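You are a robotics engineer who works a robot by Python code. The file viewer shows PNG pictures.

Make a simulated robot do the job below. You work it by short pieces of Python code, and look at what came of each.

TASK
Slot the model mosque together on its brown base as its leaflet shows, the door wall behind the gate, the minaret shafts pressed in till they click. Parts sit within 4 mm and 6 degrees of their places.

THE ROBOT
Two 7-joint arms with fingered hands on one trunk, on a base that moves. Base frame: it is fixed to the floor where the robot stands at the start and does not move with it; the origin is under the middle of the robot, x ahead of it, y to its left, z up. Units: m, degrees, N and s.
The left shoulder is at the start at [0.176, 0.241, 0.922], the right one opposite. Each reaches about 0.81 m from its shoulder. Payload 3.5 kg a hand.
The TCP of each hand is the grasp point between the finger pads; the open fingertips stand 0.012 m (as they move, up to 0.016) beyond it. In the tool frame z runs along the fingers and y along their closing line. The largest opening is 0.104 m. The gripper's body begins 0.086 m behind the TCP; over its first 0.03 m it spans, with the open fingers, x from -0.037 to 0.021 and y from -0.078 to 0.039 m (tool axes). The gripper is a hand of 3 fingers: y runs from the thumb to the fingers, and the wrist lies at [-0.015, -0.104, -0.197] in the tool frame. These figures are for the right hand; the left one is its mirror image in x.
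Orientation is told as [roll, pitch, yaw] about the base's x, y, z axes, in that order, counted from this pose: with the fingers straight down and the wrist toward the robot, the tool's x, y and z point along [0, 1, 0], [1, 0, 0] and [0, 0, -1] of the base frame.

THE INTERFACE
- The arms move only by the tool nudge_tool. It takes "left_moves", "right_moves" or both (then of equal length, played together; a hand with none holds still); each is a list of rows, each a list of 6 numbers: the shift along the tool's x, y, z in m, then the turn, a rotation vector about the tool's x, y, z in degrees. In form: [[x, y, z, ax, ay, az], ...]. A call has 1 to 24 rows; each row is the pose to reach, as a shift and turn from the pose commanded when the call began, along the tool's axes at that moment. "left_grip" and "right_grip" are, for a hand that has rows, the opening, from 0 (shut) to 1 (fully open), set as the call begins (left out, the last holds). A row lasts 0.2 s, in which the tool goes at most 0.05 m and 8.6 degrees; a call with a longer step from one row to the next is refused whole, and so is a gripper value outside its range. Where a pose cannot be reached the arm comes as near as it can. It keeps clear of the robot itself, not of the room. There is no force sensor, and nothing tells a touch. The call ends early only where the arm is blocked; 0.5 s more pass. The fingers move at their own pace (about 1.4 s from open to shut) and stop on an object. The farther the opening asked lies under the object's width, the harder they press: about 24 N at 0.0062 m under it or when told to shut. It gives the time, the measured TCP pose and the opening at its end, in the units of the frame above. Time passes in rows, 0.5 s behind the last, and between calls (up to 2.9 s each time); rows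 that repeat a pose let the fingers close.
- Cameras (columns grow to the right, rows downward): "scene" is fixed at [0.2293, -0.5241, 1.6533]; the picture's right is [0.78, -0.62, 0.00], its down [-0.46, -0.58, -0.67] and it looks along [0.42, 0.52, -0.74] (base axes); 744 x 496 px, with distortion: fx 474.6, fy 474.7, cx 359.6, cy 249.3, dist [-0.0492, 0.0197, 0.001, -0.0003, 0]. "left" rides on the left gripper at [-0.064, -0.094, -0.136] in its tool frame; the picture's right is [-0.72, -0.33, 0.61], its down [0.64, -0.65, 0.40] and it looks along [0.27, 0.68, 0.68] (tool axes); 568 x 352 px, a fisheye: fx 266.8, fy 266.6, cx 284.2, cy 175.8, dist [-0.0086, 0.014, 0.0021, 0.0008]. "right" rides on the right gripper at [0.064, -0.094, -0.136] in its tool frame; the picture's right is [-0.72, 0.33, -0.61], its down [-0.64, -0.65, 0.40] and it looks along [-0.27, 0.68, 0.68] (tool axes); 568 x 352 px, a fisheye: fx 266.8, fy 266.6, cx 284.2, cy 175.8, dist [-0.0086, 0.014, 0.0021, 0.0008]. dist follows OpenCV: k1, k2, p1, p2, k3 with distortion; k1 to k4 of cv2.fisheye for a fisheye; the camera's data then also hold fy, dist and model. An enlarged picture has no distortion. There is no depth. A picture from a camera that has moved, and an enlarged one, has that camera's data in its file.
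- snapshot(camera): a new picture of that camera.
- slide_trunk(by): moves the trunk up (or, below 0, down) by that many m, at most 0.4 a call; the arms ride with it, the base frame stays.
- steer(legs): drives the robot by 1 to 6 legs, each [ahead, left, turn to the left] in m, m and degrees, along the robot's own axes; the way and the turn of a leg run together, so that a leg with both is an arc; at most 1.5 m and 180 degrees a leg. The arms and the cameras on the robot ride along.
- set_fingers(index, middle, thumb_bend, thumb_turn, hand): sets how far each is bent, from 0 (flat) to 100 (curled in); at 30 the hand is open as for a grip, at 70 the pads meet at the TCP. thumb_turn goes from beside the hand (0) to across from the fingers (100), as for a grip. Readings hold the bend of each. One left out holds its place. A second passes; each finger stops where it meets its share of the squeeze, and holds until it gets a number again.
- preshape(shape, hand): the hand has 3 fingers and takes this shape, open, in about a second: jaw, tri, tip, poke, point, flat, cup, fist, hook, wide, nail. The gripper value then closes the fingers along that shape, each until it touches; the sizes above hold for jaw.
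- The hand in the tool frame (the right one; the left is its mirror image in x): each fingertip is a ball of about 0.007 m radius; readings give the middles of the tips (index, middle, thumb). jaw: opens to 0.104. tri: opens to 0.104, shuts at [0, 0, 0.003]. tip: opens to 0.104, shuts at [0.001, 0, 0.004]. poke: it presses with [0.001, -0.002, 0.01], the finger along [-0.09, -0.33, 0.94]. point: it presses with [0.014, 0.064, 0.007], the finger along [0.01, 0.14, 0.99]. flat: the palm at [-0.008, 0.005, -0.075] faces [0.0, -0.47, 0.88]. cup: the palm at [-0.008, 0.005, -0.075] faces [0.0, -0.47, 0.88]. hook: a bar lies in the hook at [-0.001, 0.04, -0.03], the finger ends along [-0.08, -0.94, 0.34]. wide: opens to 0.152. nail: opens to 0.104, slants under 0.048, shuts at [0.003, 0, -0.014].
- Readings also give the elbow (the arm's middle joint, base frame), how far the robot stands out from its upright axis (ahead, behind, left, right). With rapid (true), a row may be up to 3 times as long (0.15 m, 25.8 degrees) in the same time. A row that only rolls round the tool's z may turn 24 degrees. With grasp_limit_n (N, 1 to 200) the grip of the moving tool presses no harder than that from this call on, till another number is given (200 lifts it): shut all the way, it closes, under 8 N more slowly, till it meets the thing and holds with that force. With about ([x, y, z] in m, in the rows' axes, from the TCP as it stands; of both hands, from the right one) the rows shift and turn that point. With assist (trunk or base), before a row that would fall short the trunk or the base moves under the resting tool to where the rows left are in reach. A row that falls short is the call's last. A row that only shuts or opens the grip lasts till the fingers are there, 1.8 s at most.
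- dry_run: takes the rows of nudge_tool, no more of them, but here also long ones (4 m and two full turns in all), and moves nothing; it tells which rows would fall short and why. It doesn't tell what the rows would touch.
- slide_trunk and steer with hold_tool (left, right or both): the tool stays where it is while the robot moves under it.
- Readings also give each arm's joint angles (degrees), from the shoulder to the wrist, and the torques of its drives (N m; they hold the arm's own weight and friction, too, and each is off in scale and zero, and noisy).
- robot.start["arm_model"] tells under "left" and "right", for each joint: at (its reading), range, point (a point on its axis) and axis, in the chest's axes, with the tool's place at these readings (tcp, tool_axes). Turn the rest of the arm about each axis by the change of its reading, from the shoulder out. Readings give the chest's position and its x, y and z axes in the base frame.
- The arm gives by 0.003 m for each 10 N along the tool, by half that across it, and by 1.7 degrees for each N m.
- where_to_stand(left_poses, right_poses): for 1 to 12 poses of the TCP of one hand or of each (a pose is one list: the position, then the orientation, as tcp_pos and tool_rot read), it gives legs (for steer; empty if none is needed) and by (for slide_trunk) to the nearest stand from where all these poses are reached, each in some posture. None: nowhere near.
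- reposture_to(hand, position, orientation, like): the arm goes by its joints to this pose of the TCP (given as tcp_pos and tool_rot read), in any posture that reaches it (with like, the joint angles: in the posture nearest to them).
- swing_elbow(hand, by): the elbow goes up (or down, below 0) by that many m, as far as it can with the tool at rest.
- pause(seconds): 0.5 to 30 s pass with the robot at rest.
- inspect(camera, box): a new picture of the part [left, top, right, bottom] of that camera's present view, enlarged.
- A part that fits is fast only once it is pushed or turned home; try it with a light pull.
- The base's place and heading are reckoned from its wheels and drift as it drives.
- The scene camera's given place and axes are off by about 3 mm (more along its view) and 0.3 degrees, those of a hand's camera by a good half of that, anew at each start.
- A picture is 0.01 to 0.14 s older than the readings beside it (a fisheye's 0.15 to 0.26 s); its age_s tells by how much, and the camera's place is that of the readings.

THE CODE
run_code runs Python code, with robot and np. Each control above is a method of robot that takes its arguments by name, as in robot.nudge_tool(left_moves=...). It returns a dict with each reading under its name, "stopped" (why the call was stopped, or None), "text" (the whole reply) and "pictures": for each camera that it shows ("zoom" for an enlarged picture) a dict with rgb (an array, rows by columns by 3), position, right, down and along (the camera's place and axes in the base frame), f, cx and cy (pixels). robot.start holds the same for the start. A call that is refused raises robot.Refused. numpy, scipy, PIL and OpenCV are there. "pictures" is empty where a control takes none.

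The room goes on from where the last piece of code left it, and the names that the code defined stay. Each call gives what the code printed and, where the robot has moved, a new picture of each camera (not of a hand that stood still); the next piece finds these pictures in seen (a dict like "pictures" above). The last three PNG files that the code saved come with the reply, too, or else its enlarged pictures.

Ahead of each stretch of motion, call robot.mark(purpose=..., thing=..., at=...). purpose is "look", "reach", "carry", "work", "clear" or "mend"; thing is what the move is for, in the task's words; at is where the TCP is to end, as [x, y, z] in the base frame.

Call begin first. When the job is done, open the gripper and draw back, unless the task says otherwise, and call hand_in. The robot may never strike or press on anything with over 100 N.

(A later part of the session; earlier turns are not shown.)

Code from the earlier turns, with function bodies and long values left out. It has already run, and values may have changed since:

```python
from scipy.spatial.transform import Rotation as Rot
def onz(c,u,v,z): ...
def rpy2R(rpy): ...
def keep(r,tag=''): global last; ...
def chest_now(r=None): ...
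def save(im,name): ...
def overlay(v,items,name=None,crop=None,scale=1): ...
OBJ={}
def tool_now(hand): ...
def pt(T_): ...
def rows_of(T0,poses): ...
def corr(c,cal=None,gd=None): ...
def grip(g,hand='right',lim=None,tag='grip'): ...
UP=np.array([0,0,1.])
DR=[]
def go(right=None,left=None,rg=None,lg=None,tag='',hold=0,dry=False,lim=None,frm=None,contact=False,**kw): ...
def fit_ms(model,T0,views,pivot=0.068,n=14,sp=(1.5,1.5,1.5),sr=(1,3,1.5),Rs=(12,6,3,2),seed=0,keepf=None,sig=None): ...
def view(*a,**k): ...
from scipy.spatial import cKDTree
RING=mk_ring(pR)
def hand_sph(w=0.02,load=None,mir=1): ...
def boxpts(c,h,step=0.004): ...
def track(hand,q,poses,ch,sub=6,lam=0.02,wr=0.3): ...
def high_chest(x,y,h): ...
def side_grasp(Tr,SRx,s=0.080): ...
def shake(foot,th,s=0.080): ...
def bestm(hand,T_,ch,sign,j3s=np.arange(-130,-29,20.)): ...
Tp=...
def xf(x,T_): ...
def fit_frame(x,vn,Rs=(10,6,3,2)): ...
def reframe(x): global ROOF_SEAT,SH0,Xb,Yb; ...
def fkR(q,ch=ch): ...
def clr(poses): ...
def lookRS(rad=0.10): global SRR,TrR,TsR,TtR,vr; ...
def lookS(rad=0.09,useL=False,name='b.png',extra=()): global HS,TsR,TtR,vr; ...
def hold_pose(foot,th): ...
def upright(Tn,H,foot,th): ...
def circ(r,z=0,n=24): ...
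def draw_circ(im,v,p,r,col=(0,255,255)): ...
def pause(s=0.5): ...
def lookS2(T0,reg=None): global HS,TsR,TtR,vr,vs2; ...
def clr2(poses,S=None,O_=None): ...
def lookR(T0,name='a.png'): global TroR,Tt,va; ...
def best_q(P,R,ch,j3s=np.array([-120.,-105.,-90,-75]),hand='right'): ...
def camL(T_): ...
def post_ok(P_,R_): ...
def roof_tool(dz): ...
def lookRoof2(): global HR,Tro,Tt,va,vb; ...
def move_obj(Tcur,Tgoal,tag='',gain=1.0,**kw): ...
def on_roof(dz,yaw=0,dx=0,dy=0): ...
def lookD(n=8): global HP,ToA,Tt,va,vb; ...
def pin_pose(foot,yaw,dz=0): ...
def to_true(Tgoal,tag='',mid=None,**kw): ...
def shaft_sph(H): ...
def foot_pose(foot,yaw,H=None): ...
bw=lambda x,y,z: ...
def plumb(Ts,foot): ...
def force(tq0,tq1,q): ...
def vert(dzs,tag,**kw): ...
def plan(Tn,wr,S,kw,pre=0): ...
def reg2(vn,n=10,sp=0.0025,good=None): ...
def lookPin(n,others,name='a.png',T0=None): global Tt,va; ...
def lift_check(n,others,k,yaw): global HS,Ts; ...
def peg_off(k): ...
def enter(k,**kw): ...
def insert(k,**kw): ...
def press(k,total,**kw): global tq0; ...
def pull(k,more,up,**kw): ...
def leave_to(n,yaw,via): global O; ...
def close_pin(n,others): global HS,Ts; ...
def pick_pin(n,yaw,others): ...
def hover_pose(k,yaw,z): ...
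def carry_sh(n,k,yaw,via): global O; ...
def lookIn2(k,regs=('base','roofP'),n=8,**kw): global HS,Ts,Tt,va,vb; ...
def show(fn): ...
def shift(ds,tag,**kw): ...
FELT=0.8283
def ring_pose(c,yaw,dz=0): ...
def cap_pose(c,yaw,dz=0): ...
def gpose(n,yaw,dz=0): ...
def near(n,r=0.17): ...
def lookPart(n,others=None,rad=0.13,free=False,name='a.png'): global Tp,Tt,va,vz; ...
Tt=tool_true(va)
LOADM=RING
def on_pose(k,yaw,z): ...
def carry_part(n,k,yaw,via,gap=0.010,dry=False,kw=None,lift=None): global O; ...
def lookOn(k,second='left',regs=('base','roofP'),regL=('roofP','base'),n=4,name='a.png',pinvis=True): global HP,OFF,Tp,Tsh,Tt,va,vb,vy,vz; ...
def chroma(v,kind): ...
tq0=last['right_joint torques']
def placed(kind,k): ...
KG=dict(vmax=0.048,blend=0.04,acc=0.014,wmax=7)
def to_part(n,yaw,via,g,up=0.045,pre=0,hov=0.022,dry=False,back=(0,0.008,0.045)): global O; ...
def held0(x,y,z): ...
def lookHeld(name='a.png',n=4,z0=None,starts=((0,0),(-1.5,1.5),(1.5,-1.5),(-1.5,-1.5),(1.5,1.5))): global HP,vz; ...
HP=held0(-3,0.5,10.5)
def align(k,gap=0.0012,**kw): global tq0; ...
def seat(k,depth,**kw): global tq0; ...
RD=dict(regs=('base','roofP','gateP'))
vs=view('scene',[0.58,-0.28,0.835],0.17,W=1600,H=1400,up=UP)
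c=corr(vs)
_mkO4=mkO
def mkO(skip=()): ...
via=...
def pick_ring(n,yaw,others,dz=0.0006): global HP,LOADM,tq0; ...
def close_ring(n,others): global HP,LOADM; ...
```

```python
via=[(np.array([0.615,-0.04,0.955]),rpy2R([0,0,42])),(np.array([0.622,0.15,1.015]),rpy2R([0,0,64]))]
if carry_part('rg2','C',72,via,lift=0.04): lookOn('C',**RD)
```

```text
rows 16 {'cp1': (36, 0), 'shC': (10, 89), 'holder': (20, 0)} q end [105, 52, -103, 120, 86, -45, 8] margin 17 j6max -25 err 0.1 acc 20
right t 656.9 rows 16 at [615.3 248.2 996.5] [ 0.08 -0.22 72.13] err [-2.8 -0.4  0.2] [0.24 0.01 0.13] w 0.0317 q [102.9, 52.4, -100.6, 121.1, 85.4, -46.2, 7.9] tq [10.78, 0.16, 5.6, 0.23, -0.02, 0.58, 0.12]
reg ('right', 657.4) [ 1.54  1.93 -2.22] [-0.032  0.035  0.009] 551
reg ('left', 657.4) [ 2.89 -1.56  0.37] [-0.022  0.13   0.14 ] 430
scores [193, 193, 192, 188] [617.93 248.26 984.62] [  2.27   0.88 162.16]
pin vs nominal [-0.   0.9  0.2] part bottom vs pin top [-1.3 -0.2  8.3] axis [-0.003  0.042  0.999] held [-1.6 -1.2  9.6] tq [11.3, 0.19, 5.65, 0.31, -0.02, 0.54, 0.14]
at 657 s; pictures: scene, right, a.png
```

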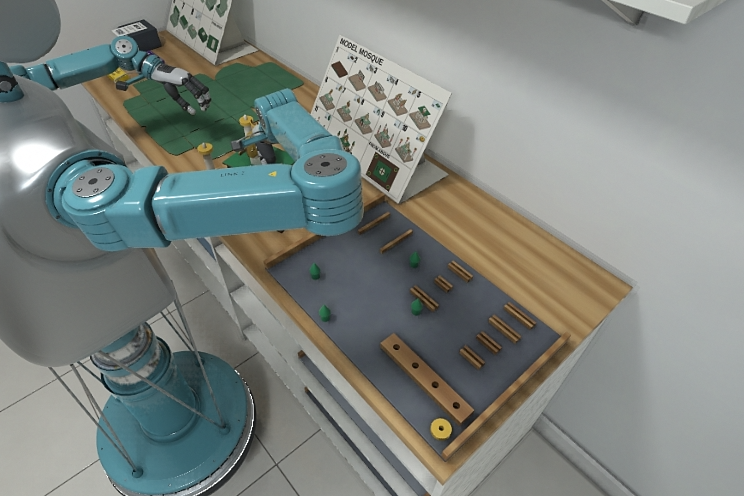

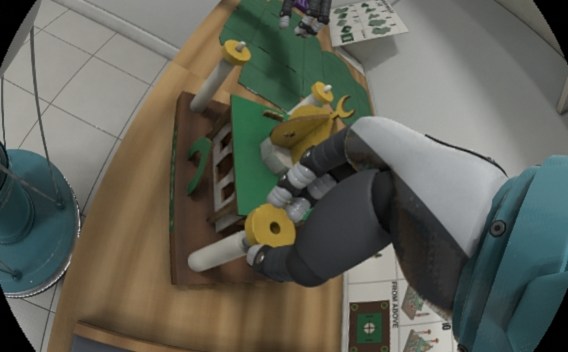

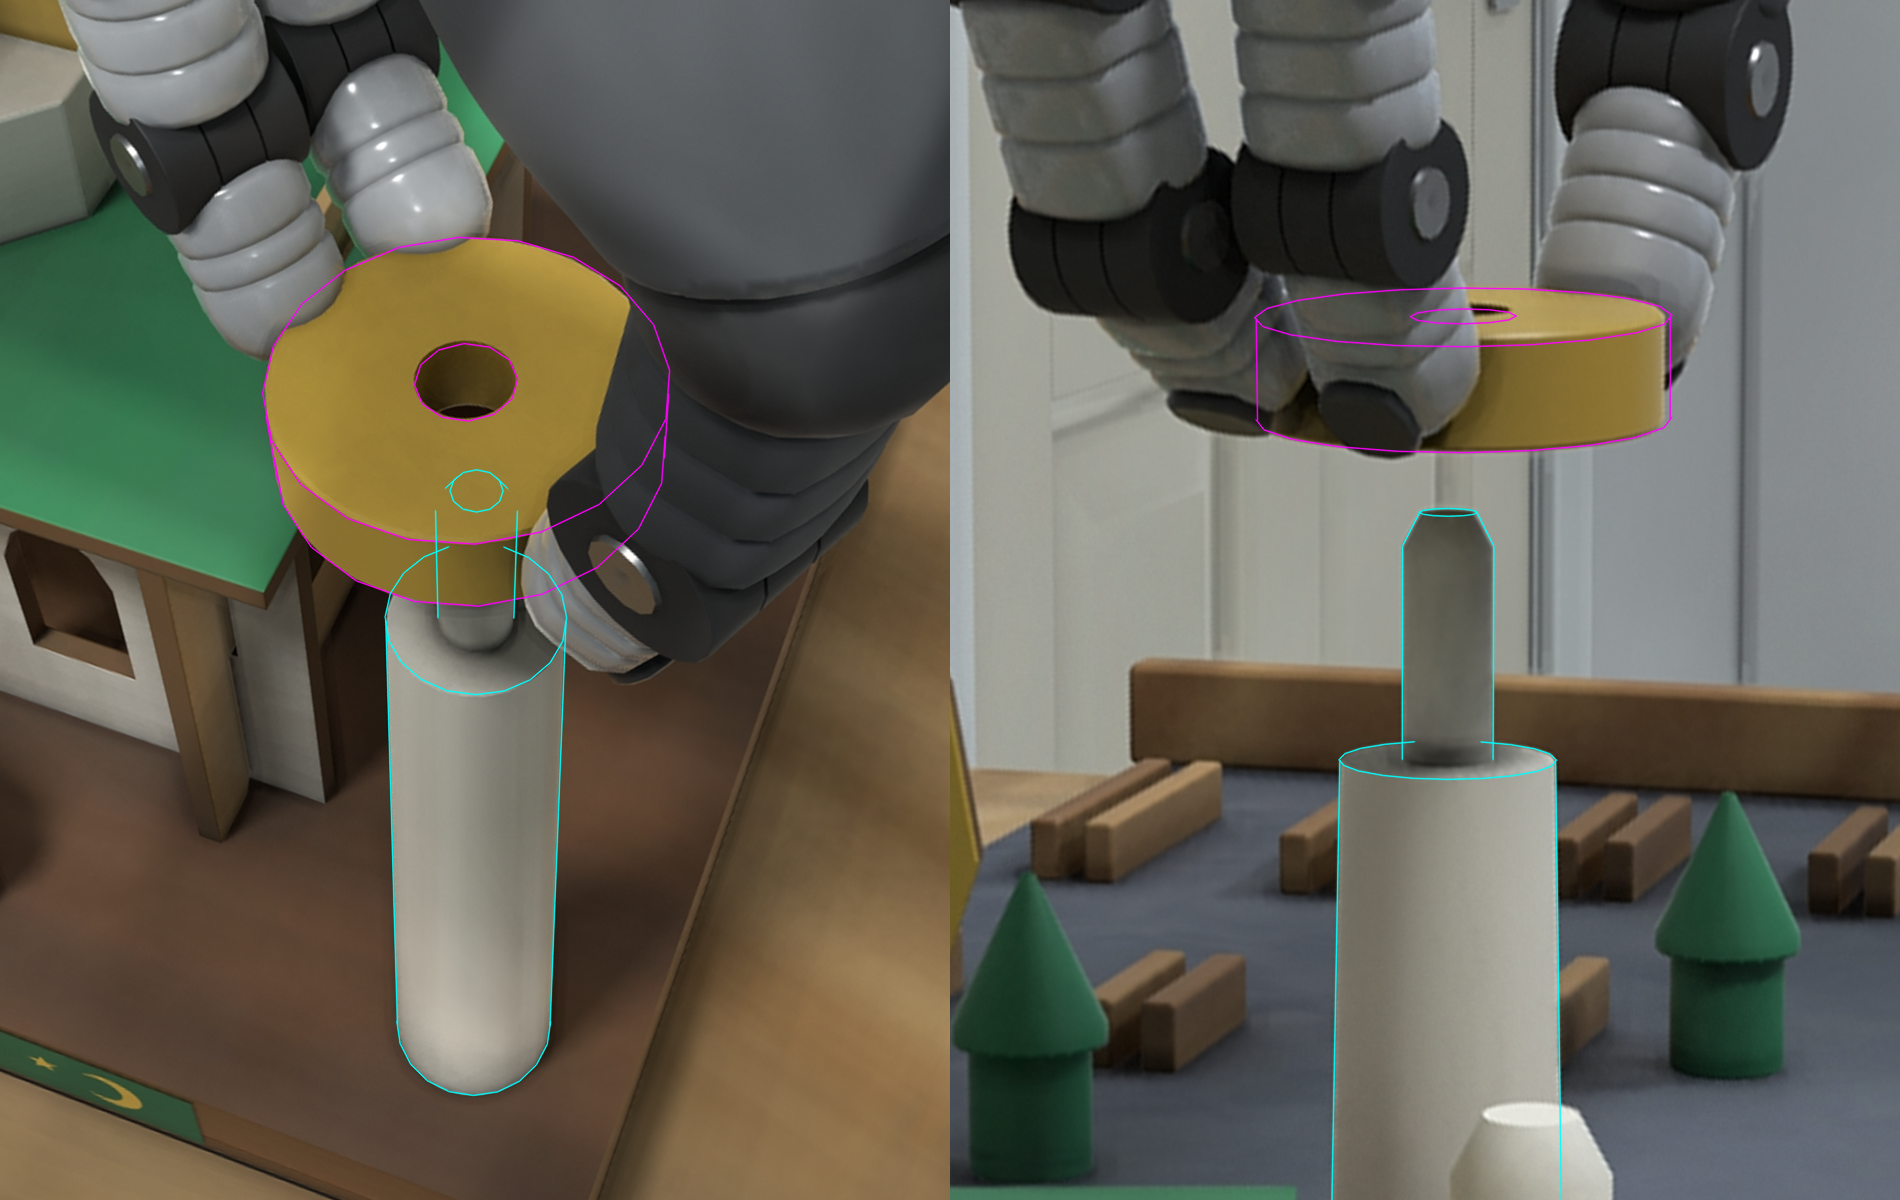

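```python
OFF=OFF+[0.0004,0.0003,0]
if align('C',**RD): seat('C',0.0215,**RD)
```

```text
align C t 658.4 tcp [0.6172, 0.2483, 0.9901] tips [[0.0056, 0.0231, 0.0039], [-0.0111, 0.0233, 0.0029], [0.0, -0.0222, 0.0024]] force [ 0.1  0.4 -0.5]
reg ('right', 658.9) [ 1.17 -0.5  -1.23] [0.013 0.054 0.042] 530
reg ('left', 658.9) [ 2.88 -1.57  0.41] [-0.021  0.127  0.135] 427
scores [180, 180, 180, 180] [619.56 247.2  977.74] [  2.24   1.12 162.18]
pin vs nominal [ 0.3 -0.   0.1] part bottom vs pin top [ 0.  -0.4  1.6] axis [-0.007  0.043  0.999] held [-1.9 -0.6 10.4] tq [11.45, -0.05, 5.7, 0.45, 0.01, 0.54, 0.13]
seat C t 660.5 tcp [0.6166, 0.2498, 0.9656] tips [[0.0061, 0.0213, 0.0041], [-0.0112, 0.022, 0.0045], [0.0, -0.0226, 0.0038]] force [ 0.4  1.  -1.2]
reg ('right', 661.0) [ 0.3   1.27 -1.91] [-0.069 -0.056  0.005] 542
reg ('left', 661.0) [ 3.25 -2.07  0.18] [0.009 0.104 0.09 ] 408
scores [168, 167, 167, 127] [619.59 248.59 954.85] [  1.84   0.18 162.12]
pin vs nominal [ 0.1 -0.  -0.2] part bottom vs pin top [  0.2   1.  -21.1] axis [0.007 0.031 0.999] held [-3.2 -1.7  9.6] tq [11.45, 0.08, 5.74, 0.51, -0.03, 0.58, 0.14]
at 661 s; pictures: scene, right, a.png
```

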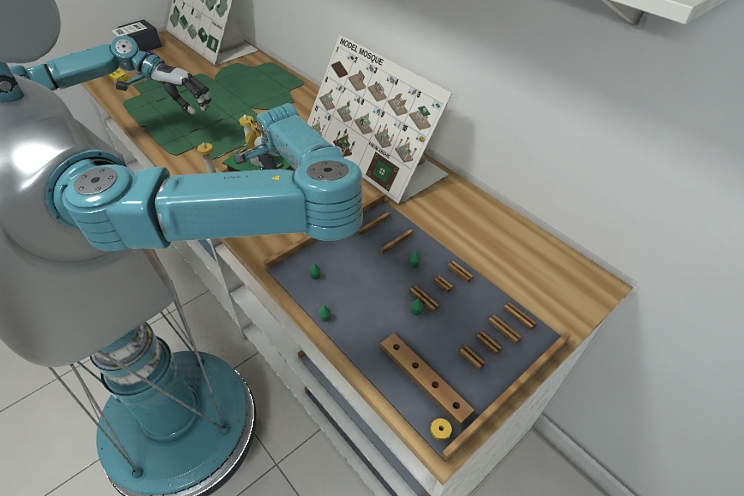

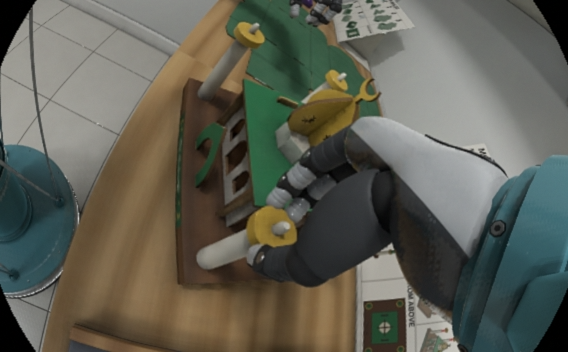

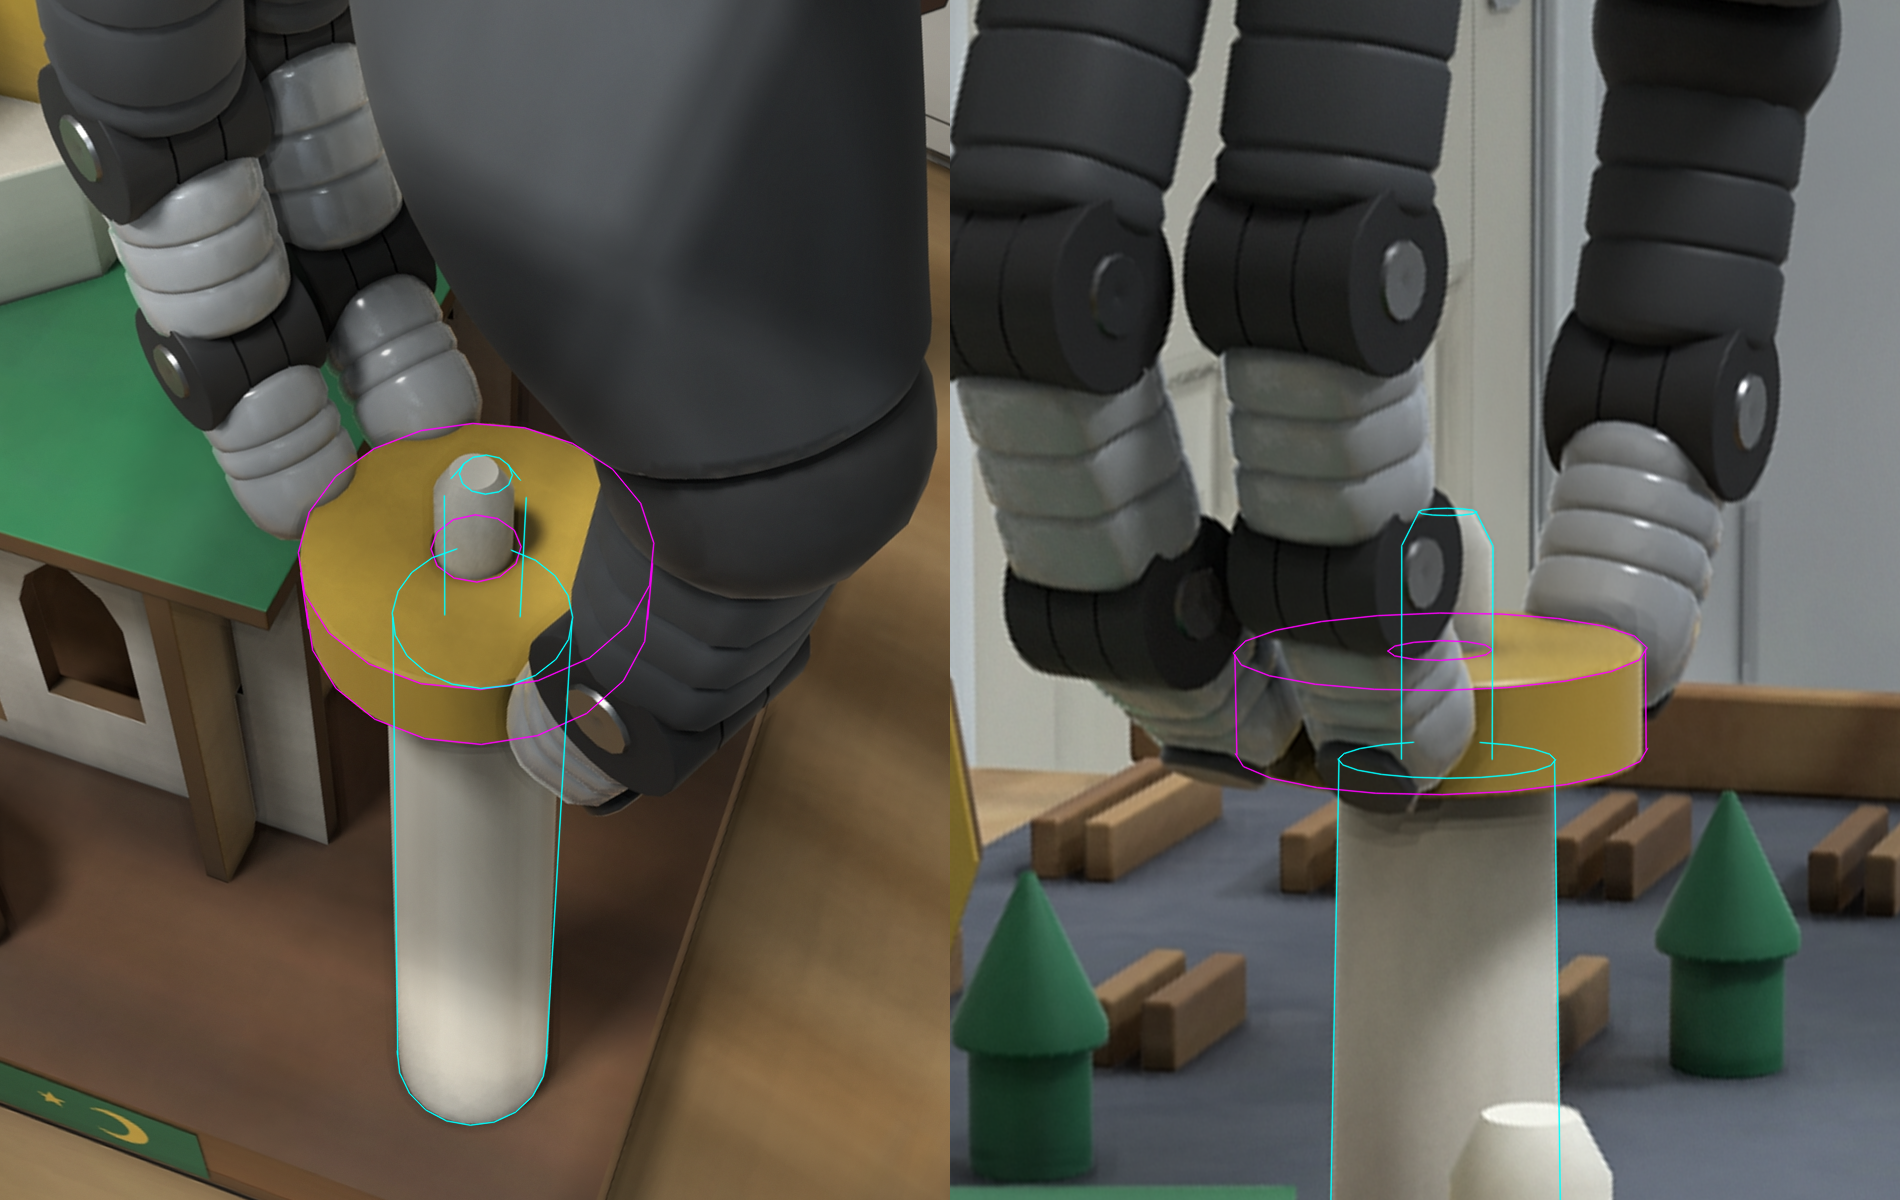

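```python
robot.mark(purpose='clear',thing='yellow ring',at=[float(x) for x in tool_now('right')[0]+[0,0,0.05]])
grip(0.48);lookOn('C',**RD);placed('rg','C')
def press_pose(c,yaw,dz=0):
    R_=rpy2R([0,0,yaw]);return np.array(c)+[0,0,0.0095+0.0108+dz]-R_@np.array([-0.0024,0.031,0]),R_
Tn=tool_now('right');O=mkO();H_=press_pose(OBJ['rg3'][0],-58,0.018)
wr=[(Tn[0]+[0,0,0.045],Tn[1],0.03),(np.array([0.625,0.12,1.02]),rpy2R([0,0,46])),(np.array([0.60,-0.12,0.98]),rpy2R([0,0,-4])),(H_[0]+[0.004,0.02,0.045],rpy2R([0,0,-54])),(H_[0],H_[1],0.02)]
KG2=dict(KG,wmax=8.0);p=plan(Tn,wr,hand_sph(0.051),KG2)
print(robot.dry_run(right_moves=rows_of(Tn,p))['text'])
o=track('right',last['right_joint angles'],p,chest_now());print(np.round([x[0] for x in o[::2]]).astype(int))
```

```text
t 662.4 w 0.0479 [51.0, 51.0, 54.0, 100.0] [[0.0059, 0.0324, 0.0032], [-0.0108, 0.032, 0.0033], [-0.0001, -0.032, 0.0028]] [0.6167, 0.2499, 0.9656] [0.1, -0.2, 72.2]
reg ('right', 662.4) [ 0.34  1.35 -1.84] [-0.099 -0.064 -0.02 ] 523
reg ('left', 662.4) [ 2.98 -1.69  0.47] [0.001 0.112 0.113] 412
scores [216, 216, 216, 216] [619.44 248.61 954.78] [  0.84  -0.05 162.09]
pin vs nominal [-0.   0.4 -0.1] part bottom vs pin top [  0.2   0.6 -21.3] axis [0.005 0.014 1.   ] held [-2.9 -1.9  9.6] tq [11.34, -0.03, 5.7, 0.68, 0.01, 0.55, 0.15]
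rows 22 {'house': (32, 0), 'dome': (44, 0), 'rg3': (17, 89), 'rim': (20, 89), 'roof': (32, 0), 'shC': (16, 0), 'rgC': (5, 0), 'holder': (21, 89)} q end [110, 119, -124, 104, 39, -54, 75] margin 9 j6max -45 err 0.1 acc 22
every row is in reach
right fingertips at the last pose, as now bent (base frame): [[0.548, -0.369, 0.863], [0.534, -0.378, 0.863], [0.509, -0.318, 0.864]]
[[ 100   52 -101  120   82  -45    9]
 [ 105   56  -99  123   86  -49   11]
 [ 107   71 -100  130   80  -52   20]
 [ 107   85 -101  134   74  -55   27]
 [ 106   98 -102  135   69  -57   32]
 [ 105  108 -103  133   64  -57   37]
 [ 105  115 -105  130   58  -58   44]
 [ 105  120 -108  125   51  -58   53]
 [ 106  122 -112  118   46  -59   62]
 [ 108  122 -115  111   43  -59   69]
 [ 110  120 -122  105   40  -55   74]]
at 662 s; pictures: scene, right, a.png
```

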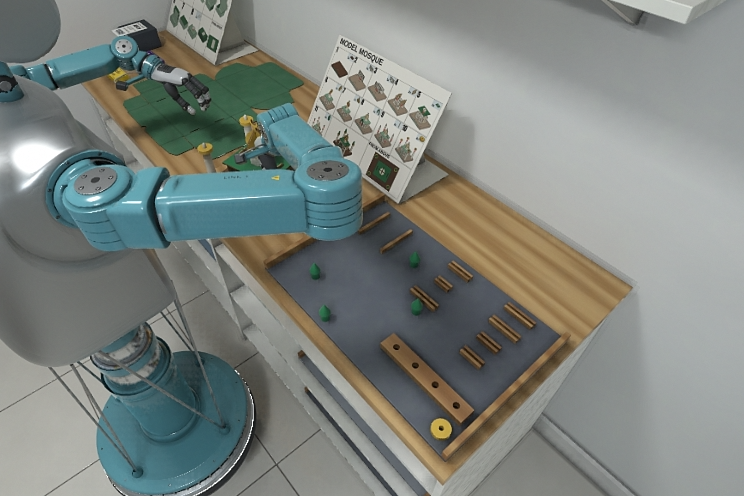

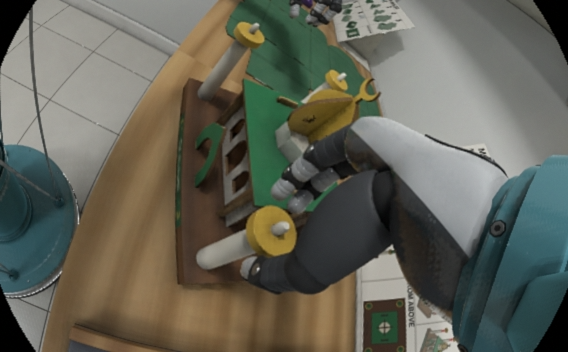

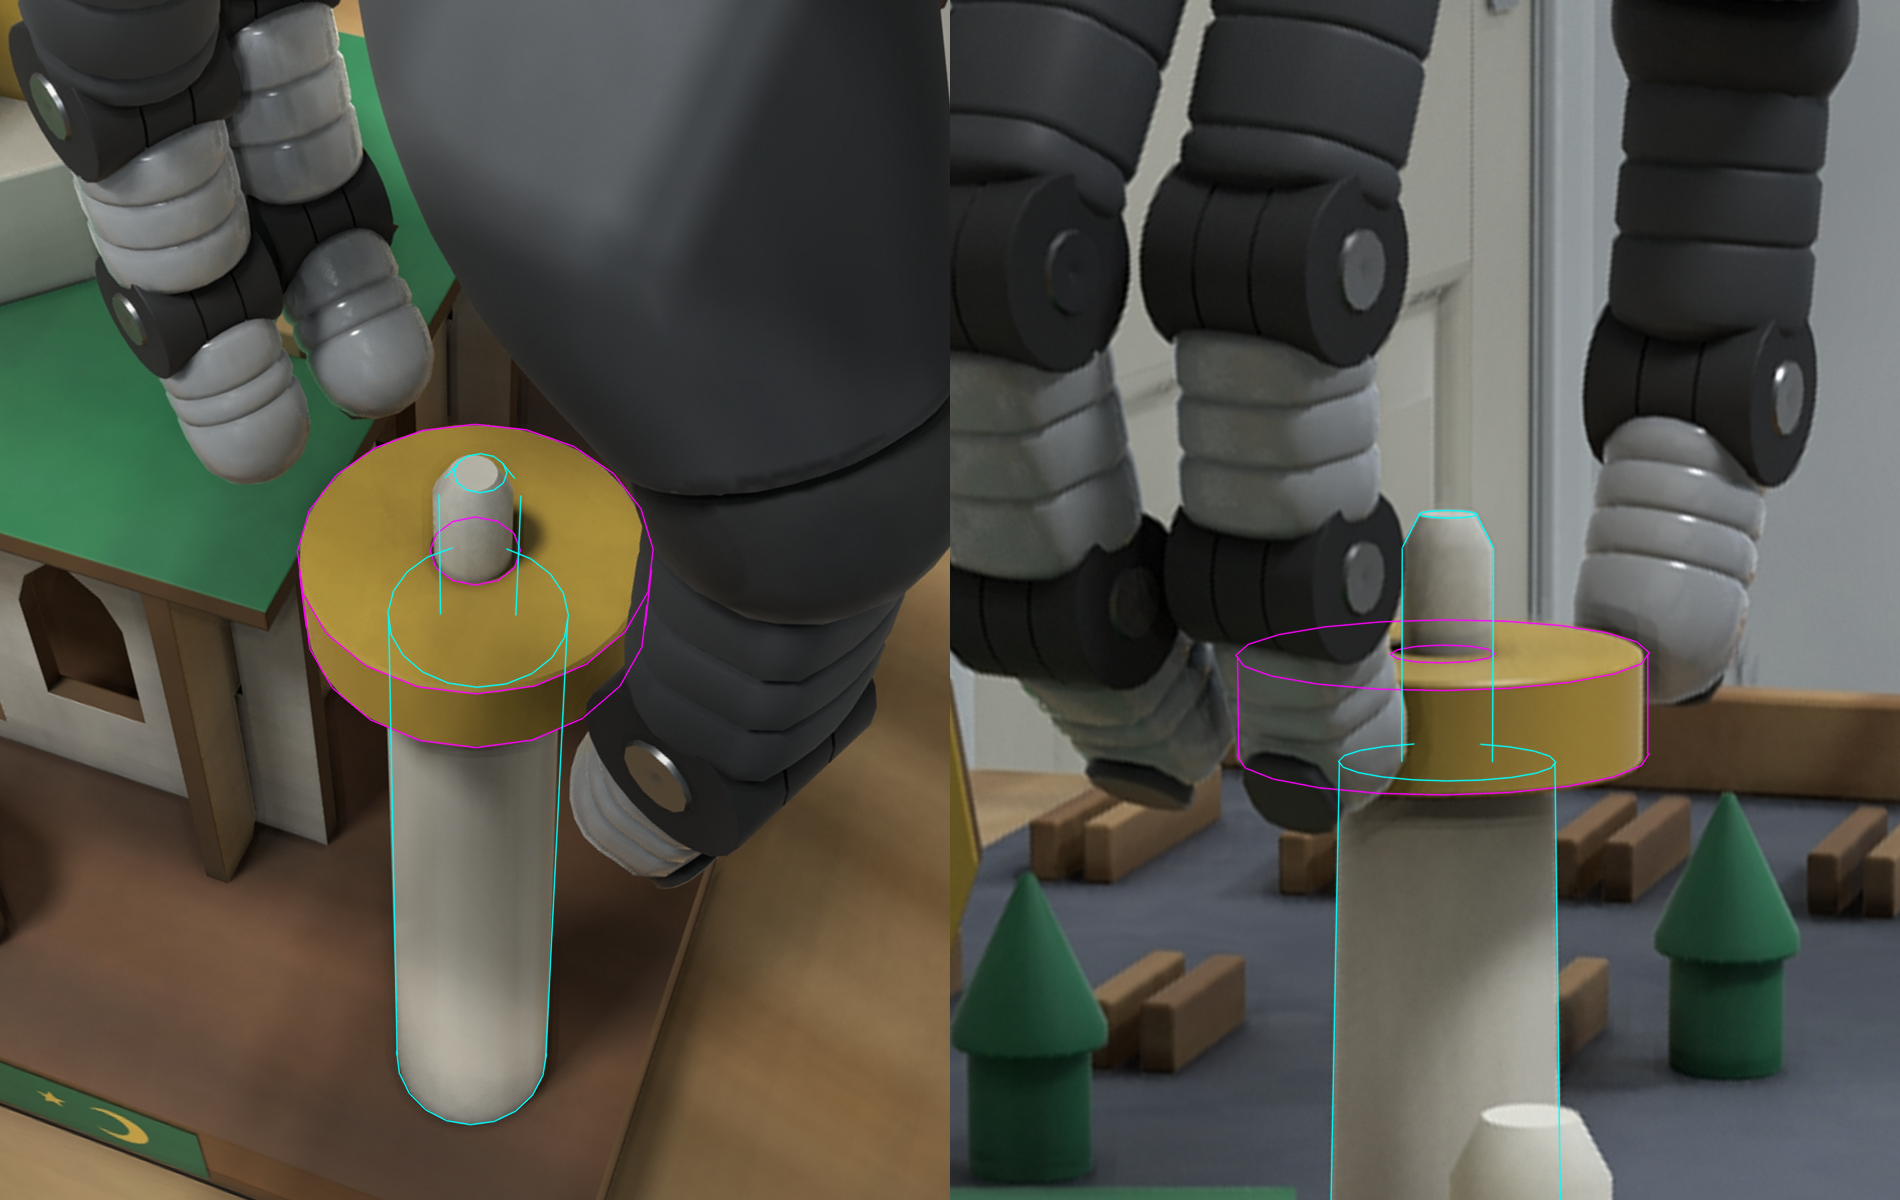

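```python
CP=np.array([0.006,0.033,0.0105])
def press_pose(c,yaw,dz=0,roll=-9):
    R_=rpy2R([0,0,yaw])@Rot.from_rotvec(np.radians([0,roll,0])).as_matrix();return np.array(c)+[0,0,0.0095+dz]-R_@CP,R_
Tn=tool_now('right');O=mkO();H_=press_pose(OBJ['rg3'][0],-58,0.016);print(pt(H_))
wr=[(Tn[0]+[0,0,0.045],Tn[1],0.03),(np.array([0.625,0.12,1.02]),rpy2R([0,0,46])),(np.array([0.60,-0.12,0.98]),rpy2R([0,0,-4])),(H_[0]+[0.004,0.02,0.045],press_pose(OBJ['rg3'][0],-55)[1]),(H_[0],H_[1],0.02)]
plan(Tn,wr+[press_pose(OBJ['rg3'][0],-58,-0.002)],hand_sph(0.051),KG2)
robot.mark(purpose='reach',thing='yellow ring',at=[float(x) for x in press_pose(OBJ['rg3'][0],-58)[0]])
DR.clear()
if go(right=wr,frm=Tn,tag='to rg3',**KG2):
    pause();lookPart('rg3',others=['rg3'],rad=0.12)
```

```text
(array([ 519.6, -345.3,  865.1]), array([ -9.,   0., -58.]))
rows 24 {'house': (32, 0), 'dome': (44, 0), 'rg3': (-3, 89), 'rim': (10, 89), 'roof': (32, 0), 'shC': (16, 0), 'rgC': (5, 0), 'holder': (18, 89)} q end [106, 112, -128, 102, 36, -59, 81] margin 9 j6max -45 err 0.1 acc 23
right t 667.4 rows 23 at [ 518.4 -349.   865.6] [ -9.13   0.14 -58.03] err [-1.2 -3.7  0.5] [ 0.05  0.19 -0.03] w 0.0477 q [105.6, 114.4, -122.9, 104.5, 37.8, -61.3, 76.8] tq [0.82, -2.32, 5.25, 0.79, -0.57, 0.08, 0.21]
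reg ('right', 667.9) [-0.76  1.   -0.81] [ 0.004 -0.    -0.004] 101
scores [190, 190, 190, 189, 189, 189] [ 540.72 -370.96  828.28] [ 0.    0.   -1.35]
in tool [12.6 31.9 34.8] off [ 0.  0. -0.] axis [ 0. -0.  1.] tool [ 517.9 -347.7  864.8] [ -9.11   0.14 -57.99]
at 668 s; pictures: scene, right, a.png
```

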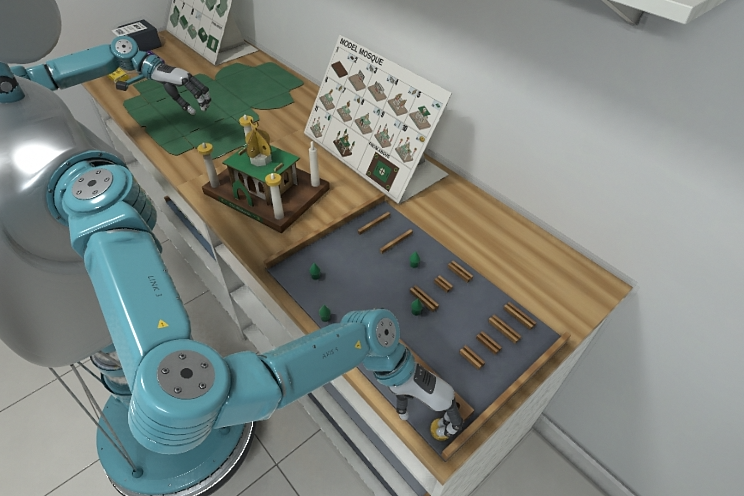

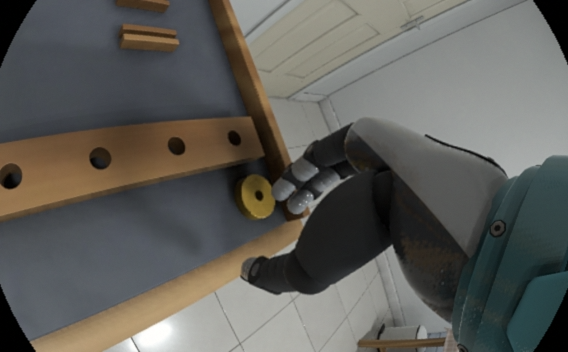

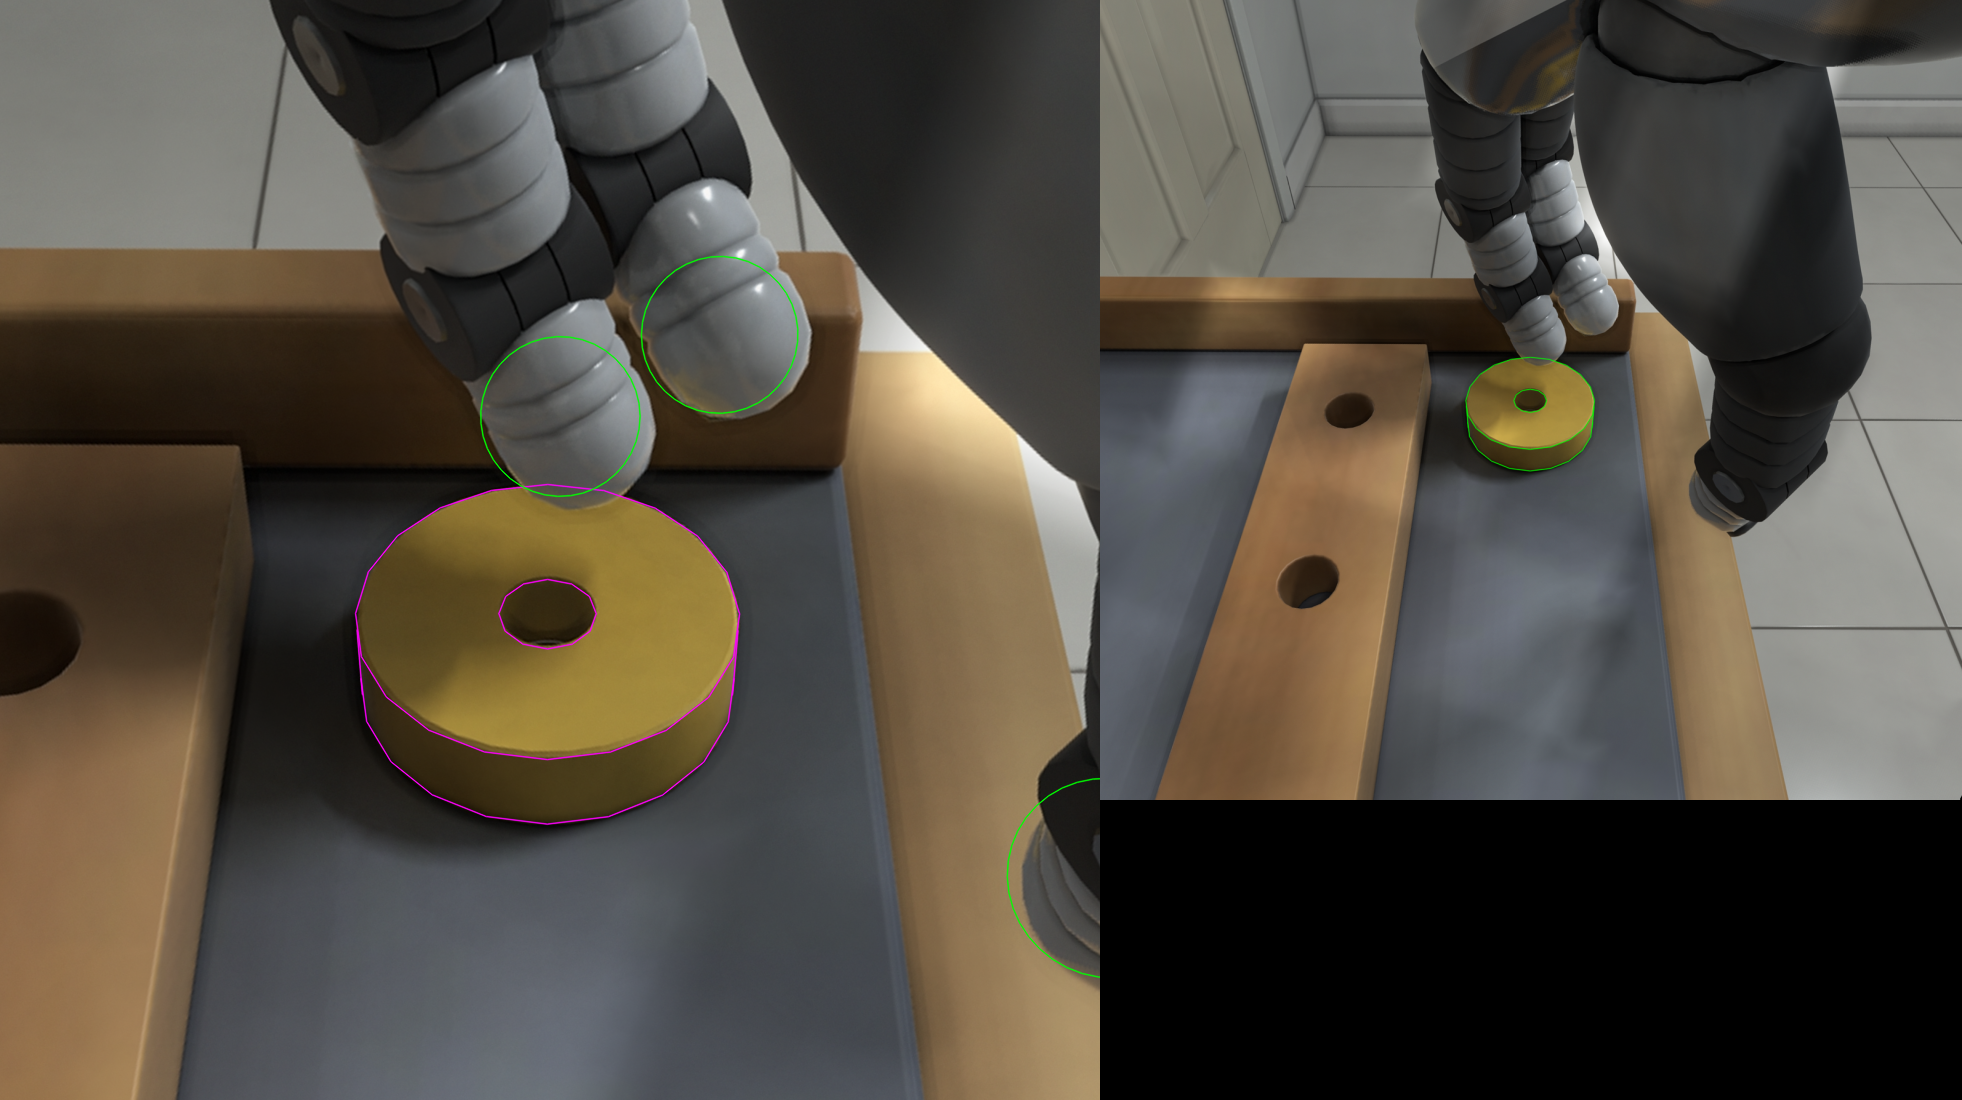

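```python
tq0=last['right_joint torques'];CP=np.array([0.0062,0.0325,0.0108])
G_=press_pose(Tp[0],-58,-0.0028)
to_true(G_,'tip on rg3',mid=[(G_[0]+[0,0,0.009],G_[1])],vmax=0.007,acc=0.004);pause()
print('force',force(tq0,last['right_joint torques'],last['right_joint angles']),last['right_fingertips'])
lookPart('rg3',others=['rg3'],rad=0.12)
vs=view('scene',OBJ['rg3'][0]+[0,0,0.01],0.05,W=1000,H=900,up=UP);save(vs['rgb'],'b.png')
```

```text
right t 669.0 rows 4 at [ 522.5 -347.8  848.6] [ -8.8   -0.55 -57.96] err [ 2.  -1.   1.1] [-0.36 -0.46  0.04] w 0.0481 q [105.9, 112.2, -127.2, 102.7, 35.3, -58.7, 81.4] tq [0.46, -1.65, 3.63, 1.08, -0.11, 0.06, 0.17]
force [-0.1  0.3 -4.3] [[0.0059, 0.0324, 0.0032], [-0.0108, 0.032, 0.0033], [-0.0001, -0.032, 0.0028]]
reg ('right', 669.5) [-1.71  0.95 -0.72] [ 0.002  0.005 -0.01 ] 91
scores [160, 160, 160, 160, 160, 160] [ 540.71 -370.93  828.33] [ 0.   -0.   -1.35]
in tool [ 7.  30.7 19. ] off [0. 0. 0.] axis [-0. -0.  1.] tool [ 520.9 -346.9  847.8] [ -8.8   -0.63 -57.96]
at 670 s; pictures: scene, right, a.png, b.png
```

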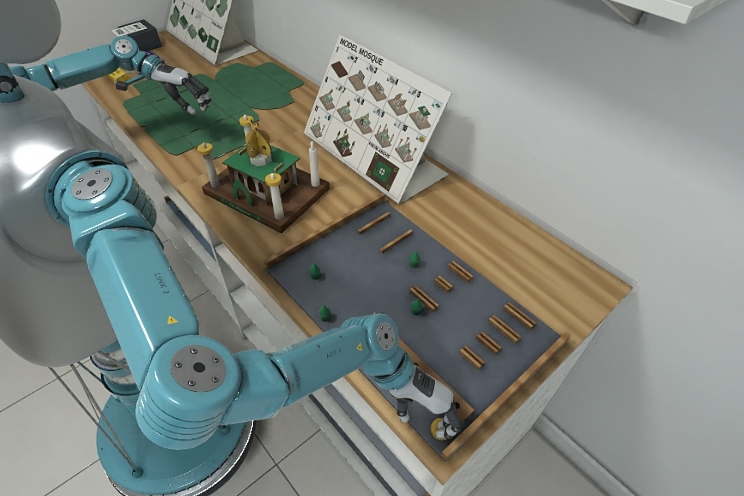

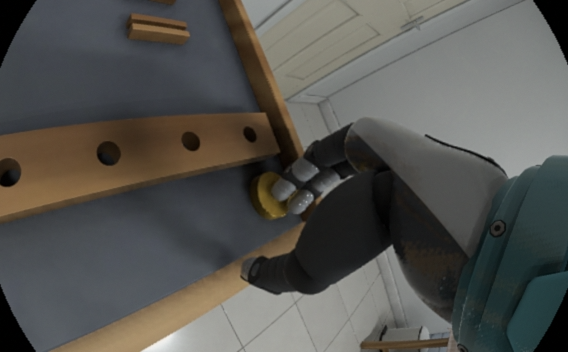

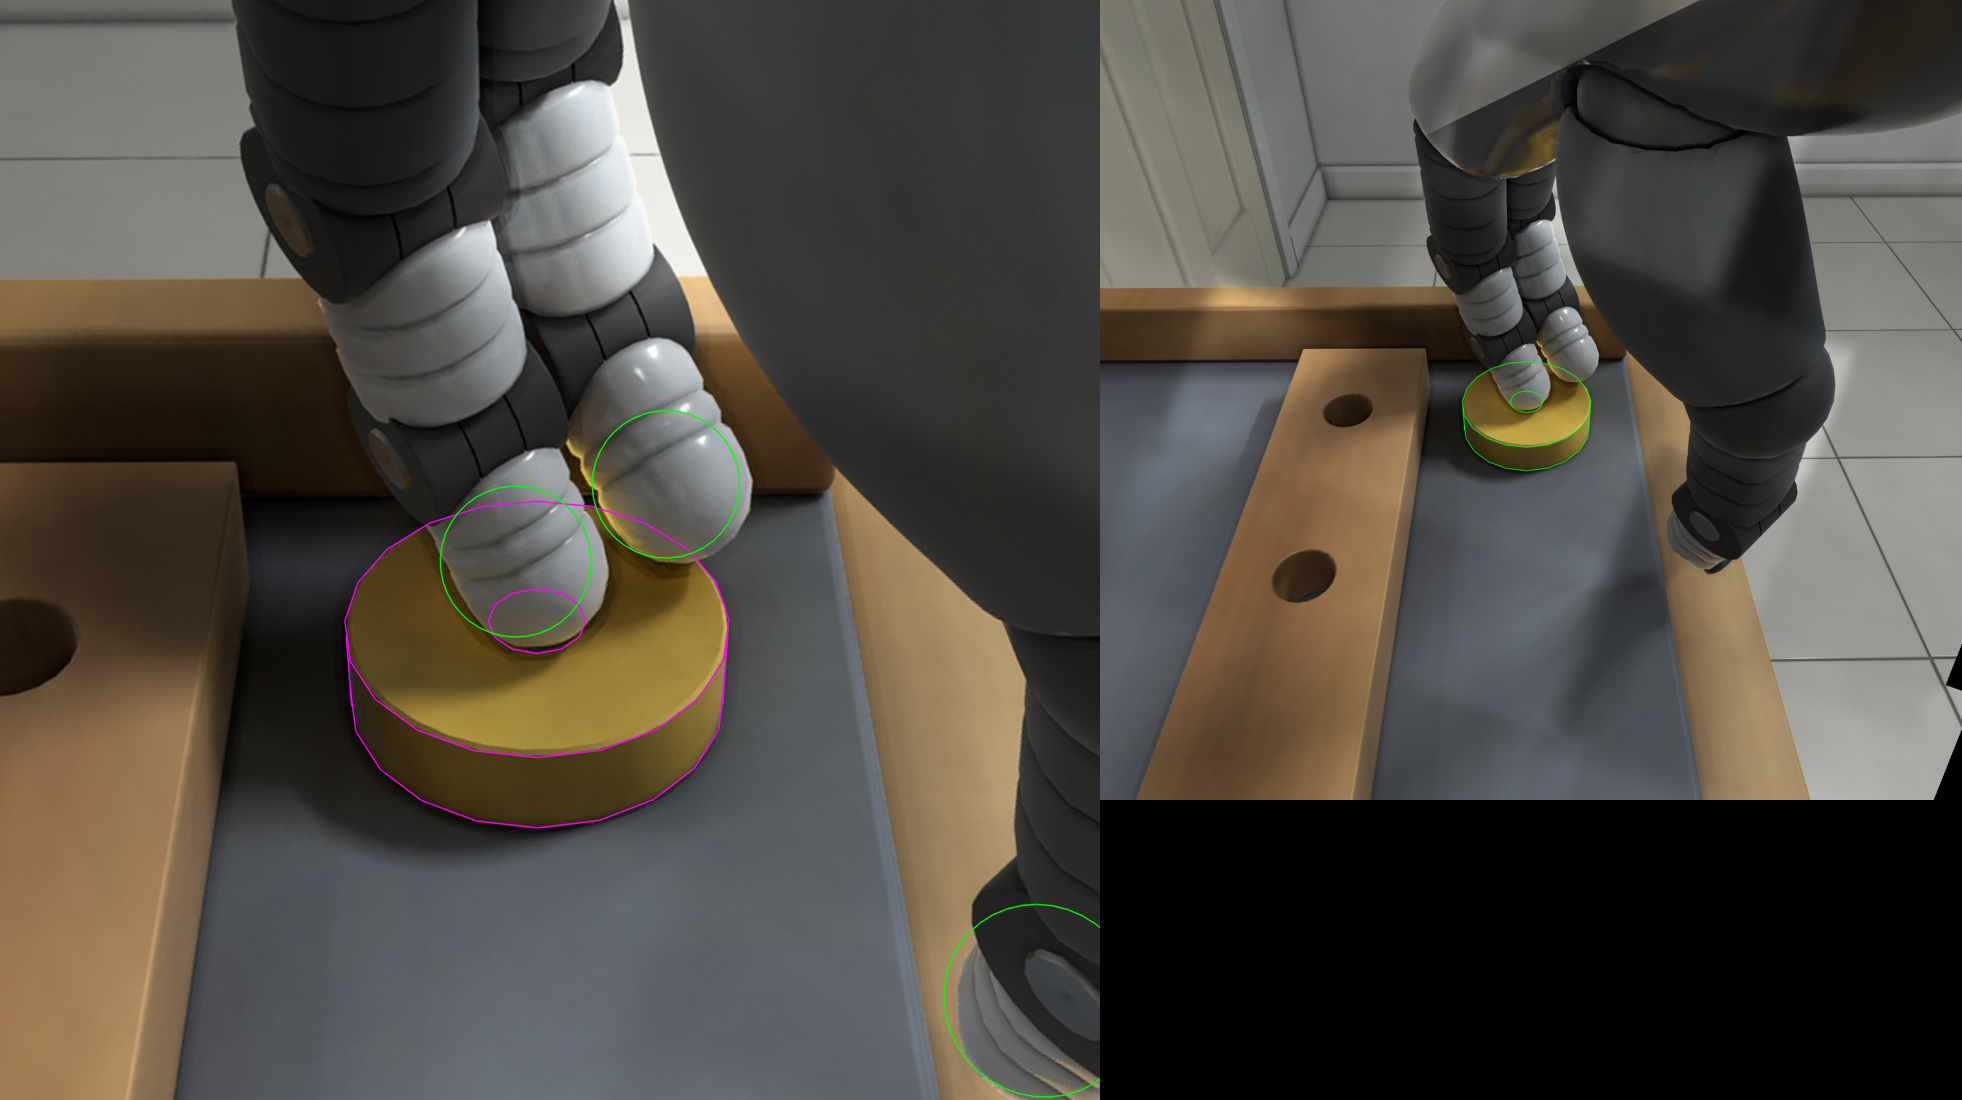

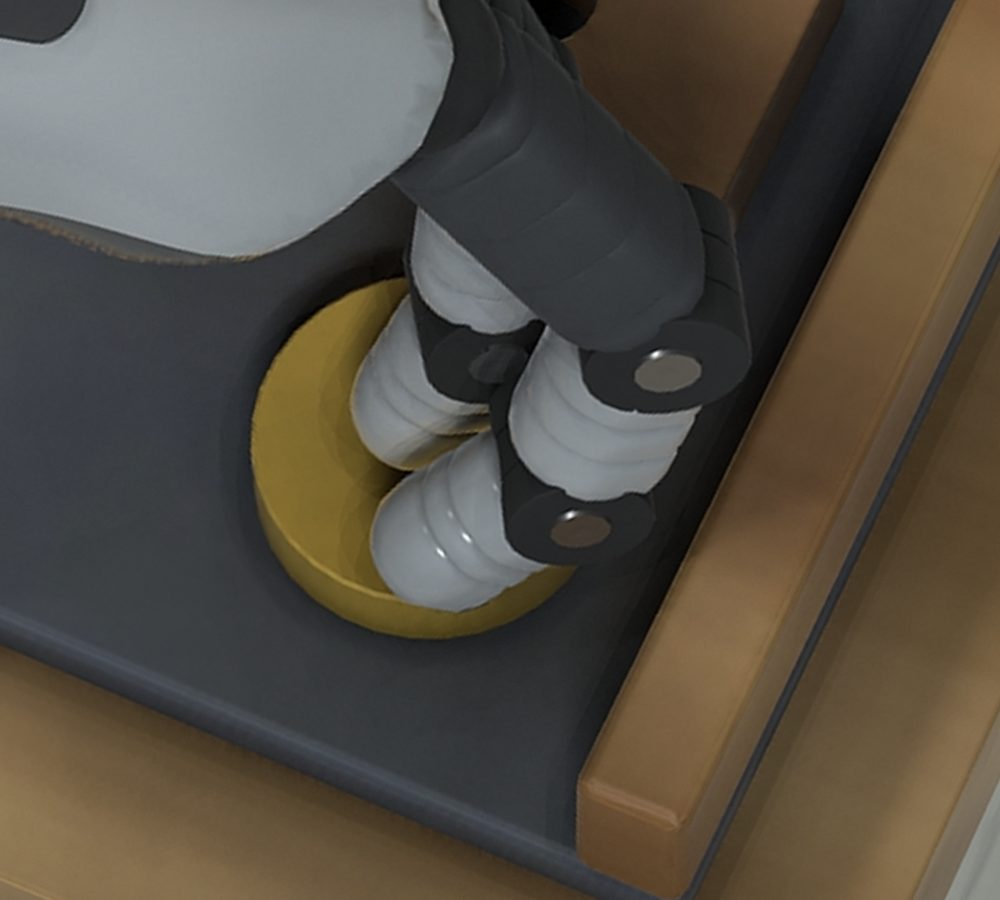

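```python
d=np.array([-0.0095,0.030,0.0]);robot.mark(purpose='work',thing='yellow ring',at=[float(x) for x in Tt[0]+d])
shift([d*f+[0,0,0.0005] for f in (0.08,0.25,0.47,0.69,0.88,1.0)],'slide rg3');pause()
OBJ['rg3']=(OBJ['rg3'][0]+d*0.93,OBJ['rg3'][1])
vs=view('scene',OBJ['rg3'][0]+[0,0,0.01],0.06,W=1100,H=1000,up=UP);vs['occ']=False
OBJ['rg3']=fit_ms(RING,OBJ['rg3'],[vs,chroma(vs,'y')],pivot=0.005,n=8,sp=(2,2,0.0),sr=(0,0,0),Rs=(25,12,5,3,2),sig=(5,5,0.1,0.01,0.01,0.01))
save(overlay(vs,[(RING,OBJ['rg3'],(255,0,255))]),'b.png');print(OBJ['rg3'][0])
```

```text
slide rg3 t 671.1 tcp [0.5122, -0.3149, 0.8492] tips [[0.0059, 0.0324, 0.0032], [-0.0108, 0.032, 0.0033], [0.0, -0.0331, 0.0029]] force [-0.5  1.   0.3]
scores [132, 132, 132, 132, 132, 132] [ 532.06 -342.23  828.3 ] [-0.    0.   -1.35]
[ 0.5321 -0.3422  0.8283]
at 672 s; pictures: scene, right, b.png
```

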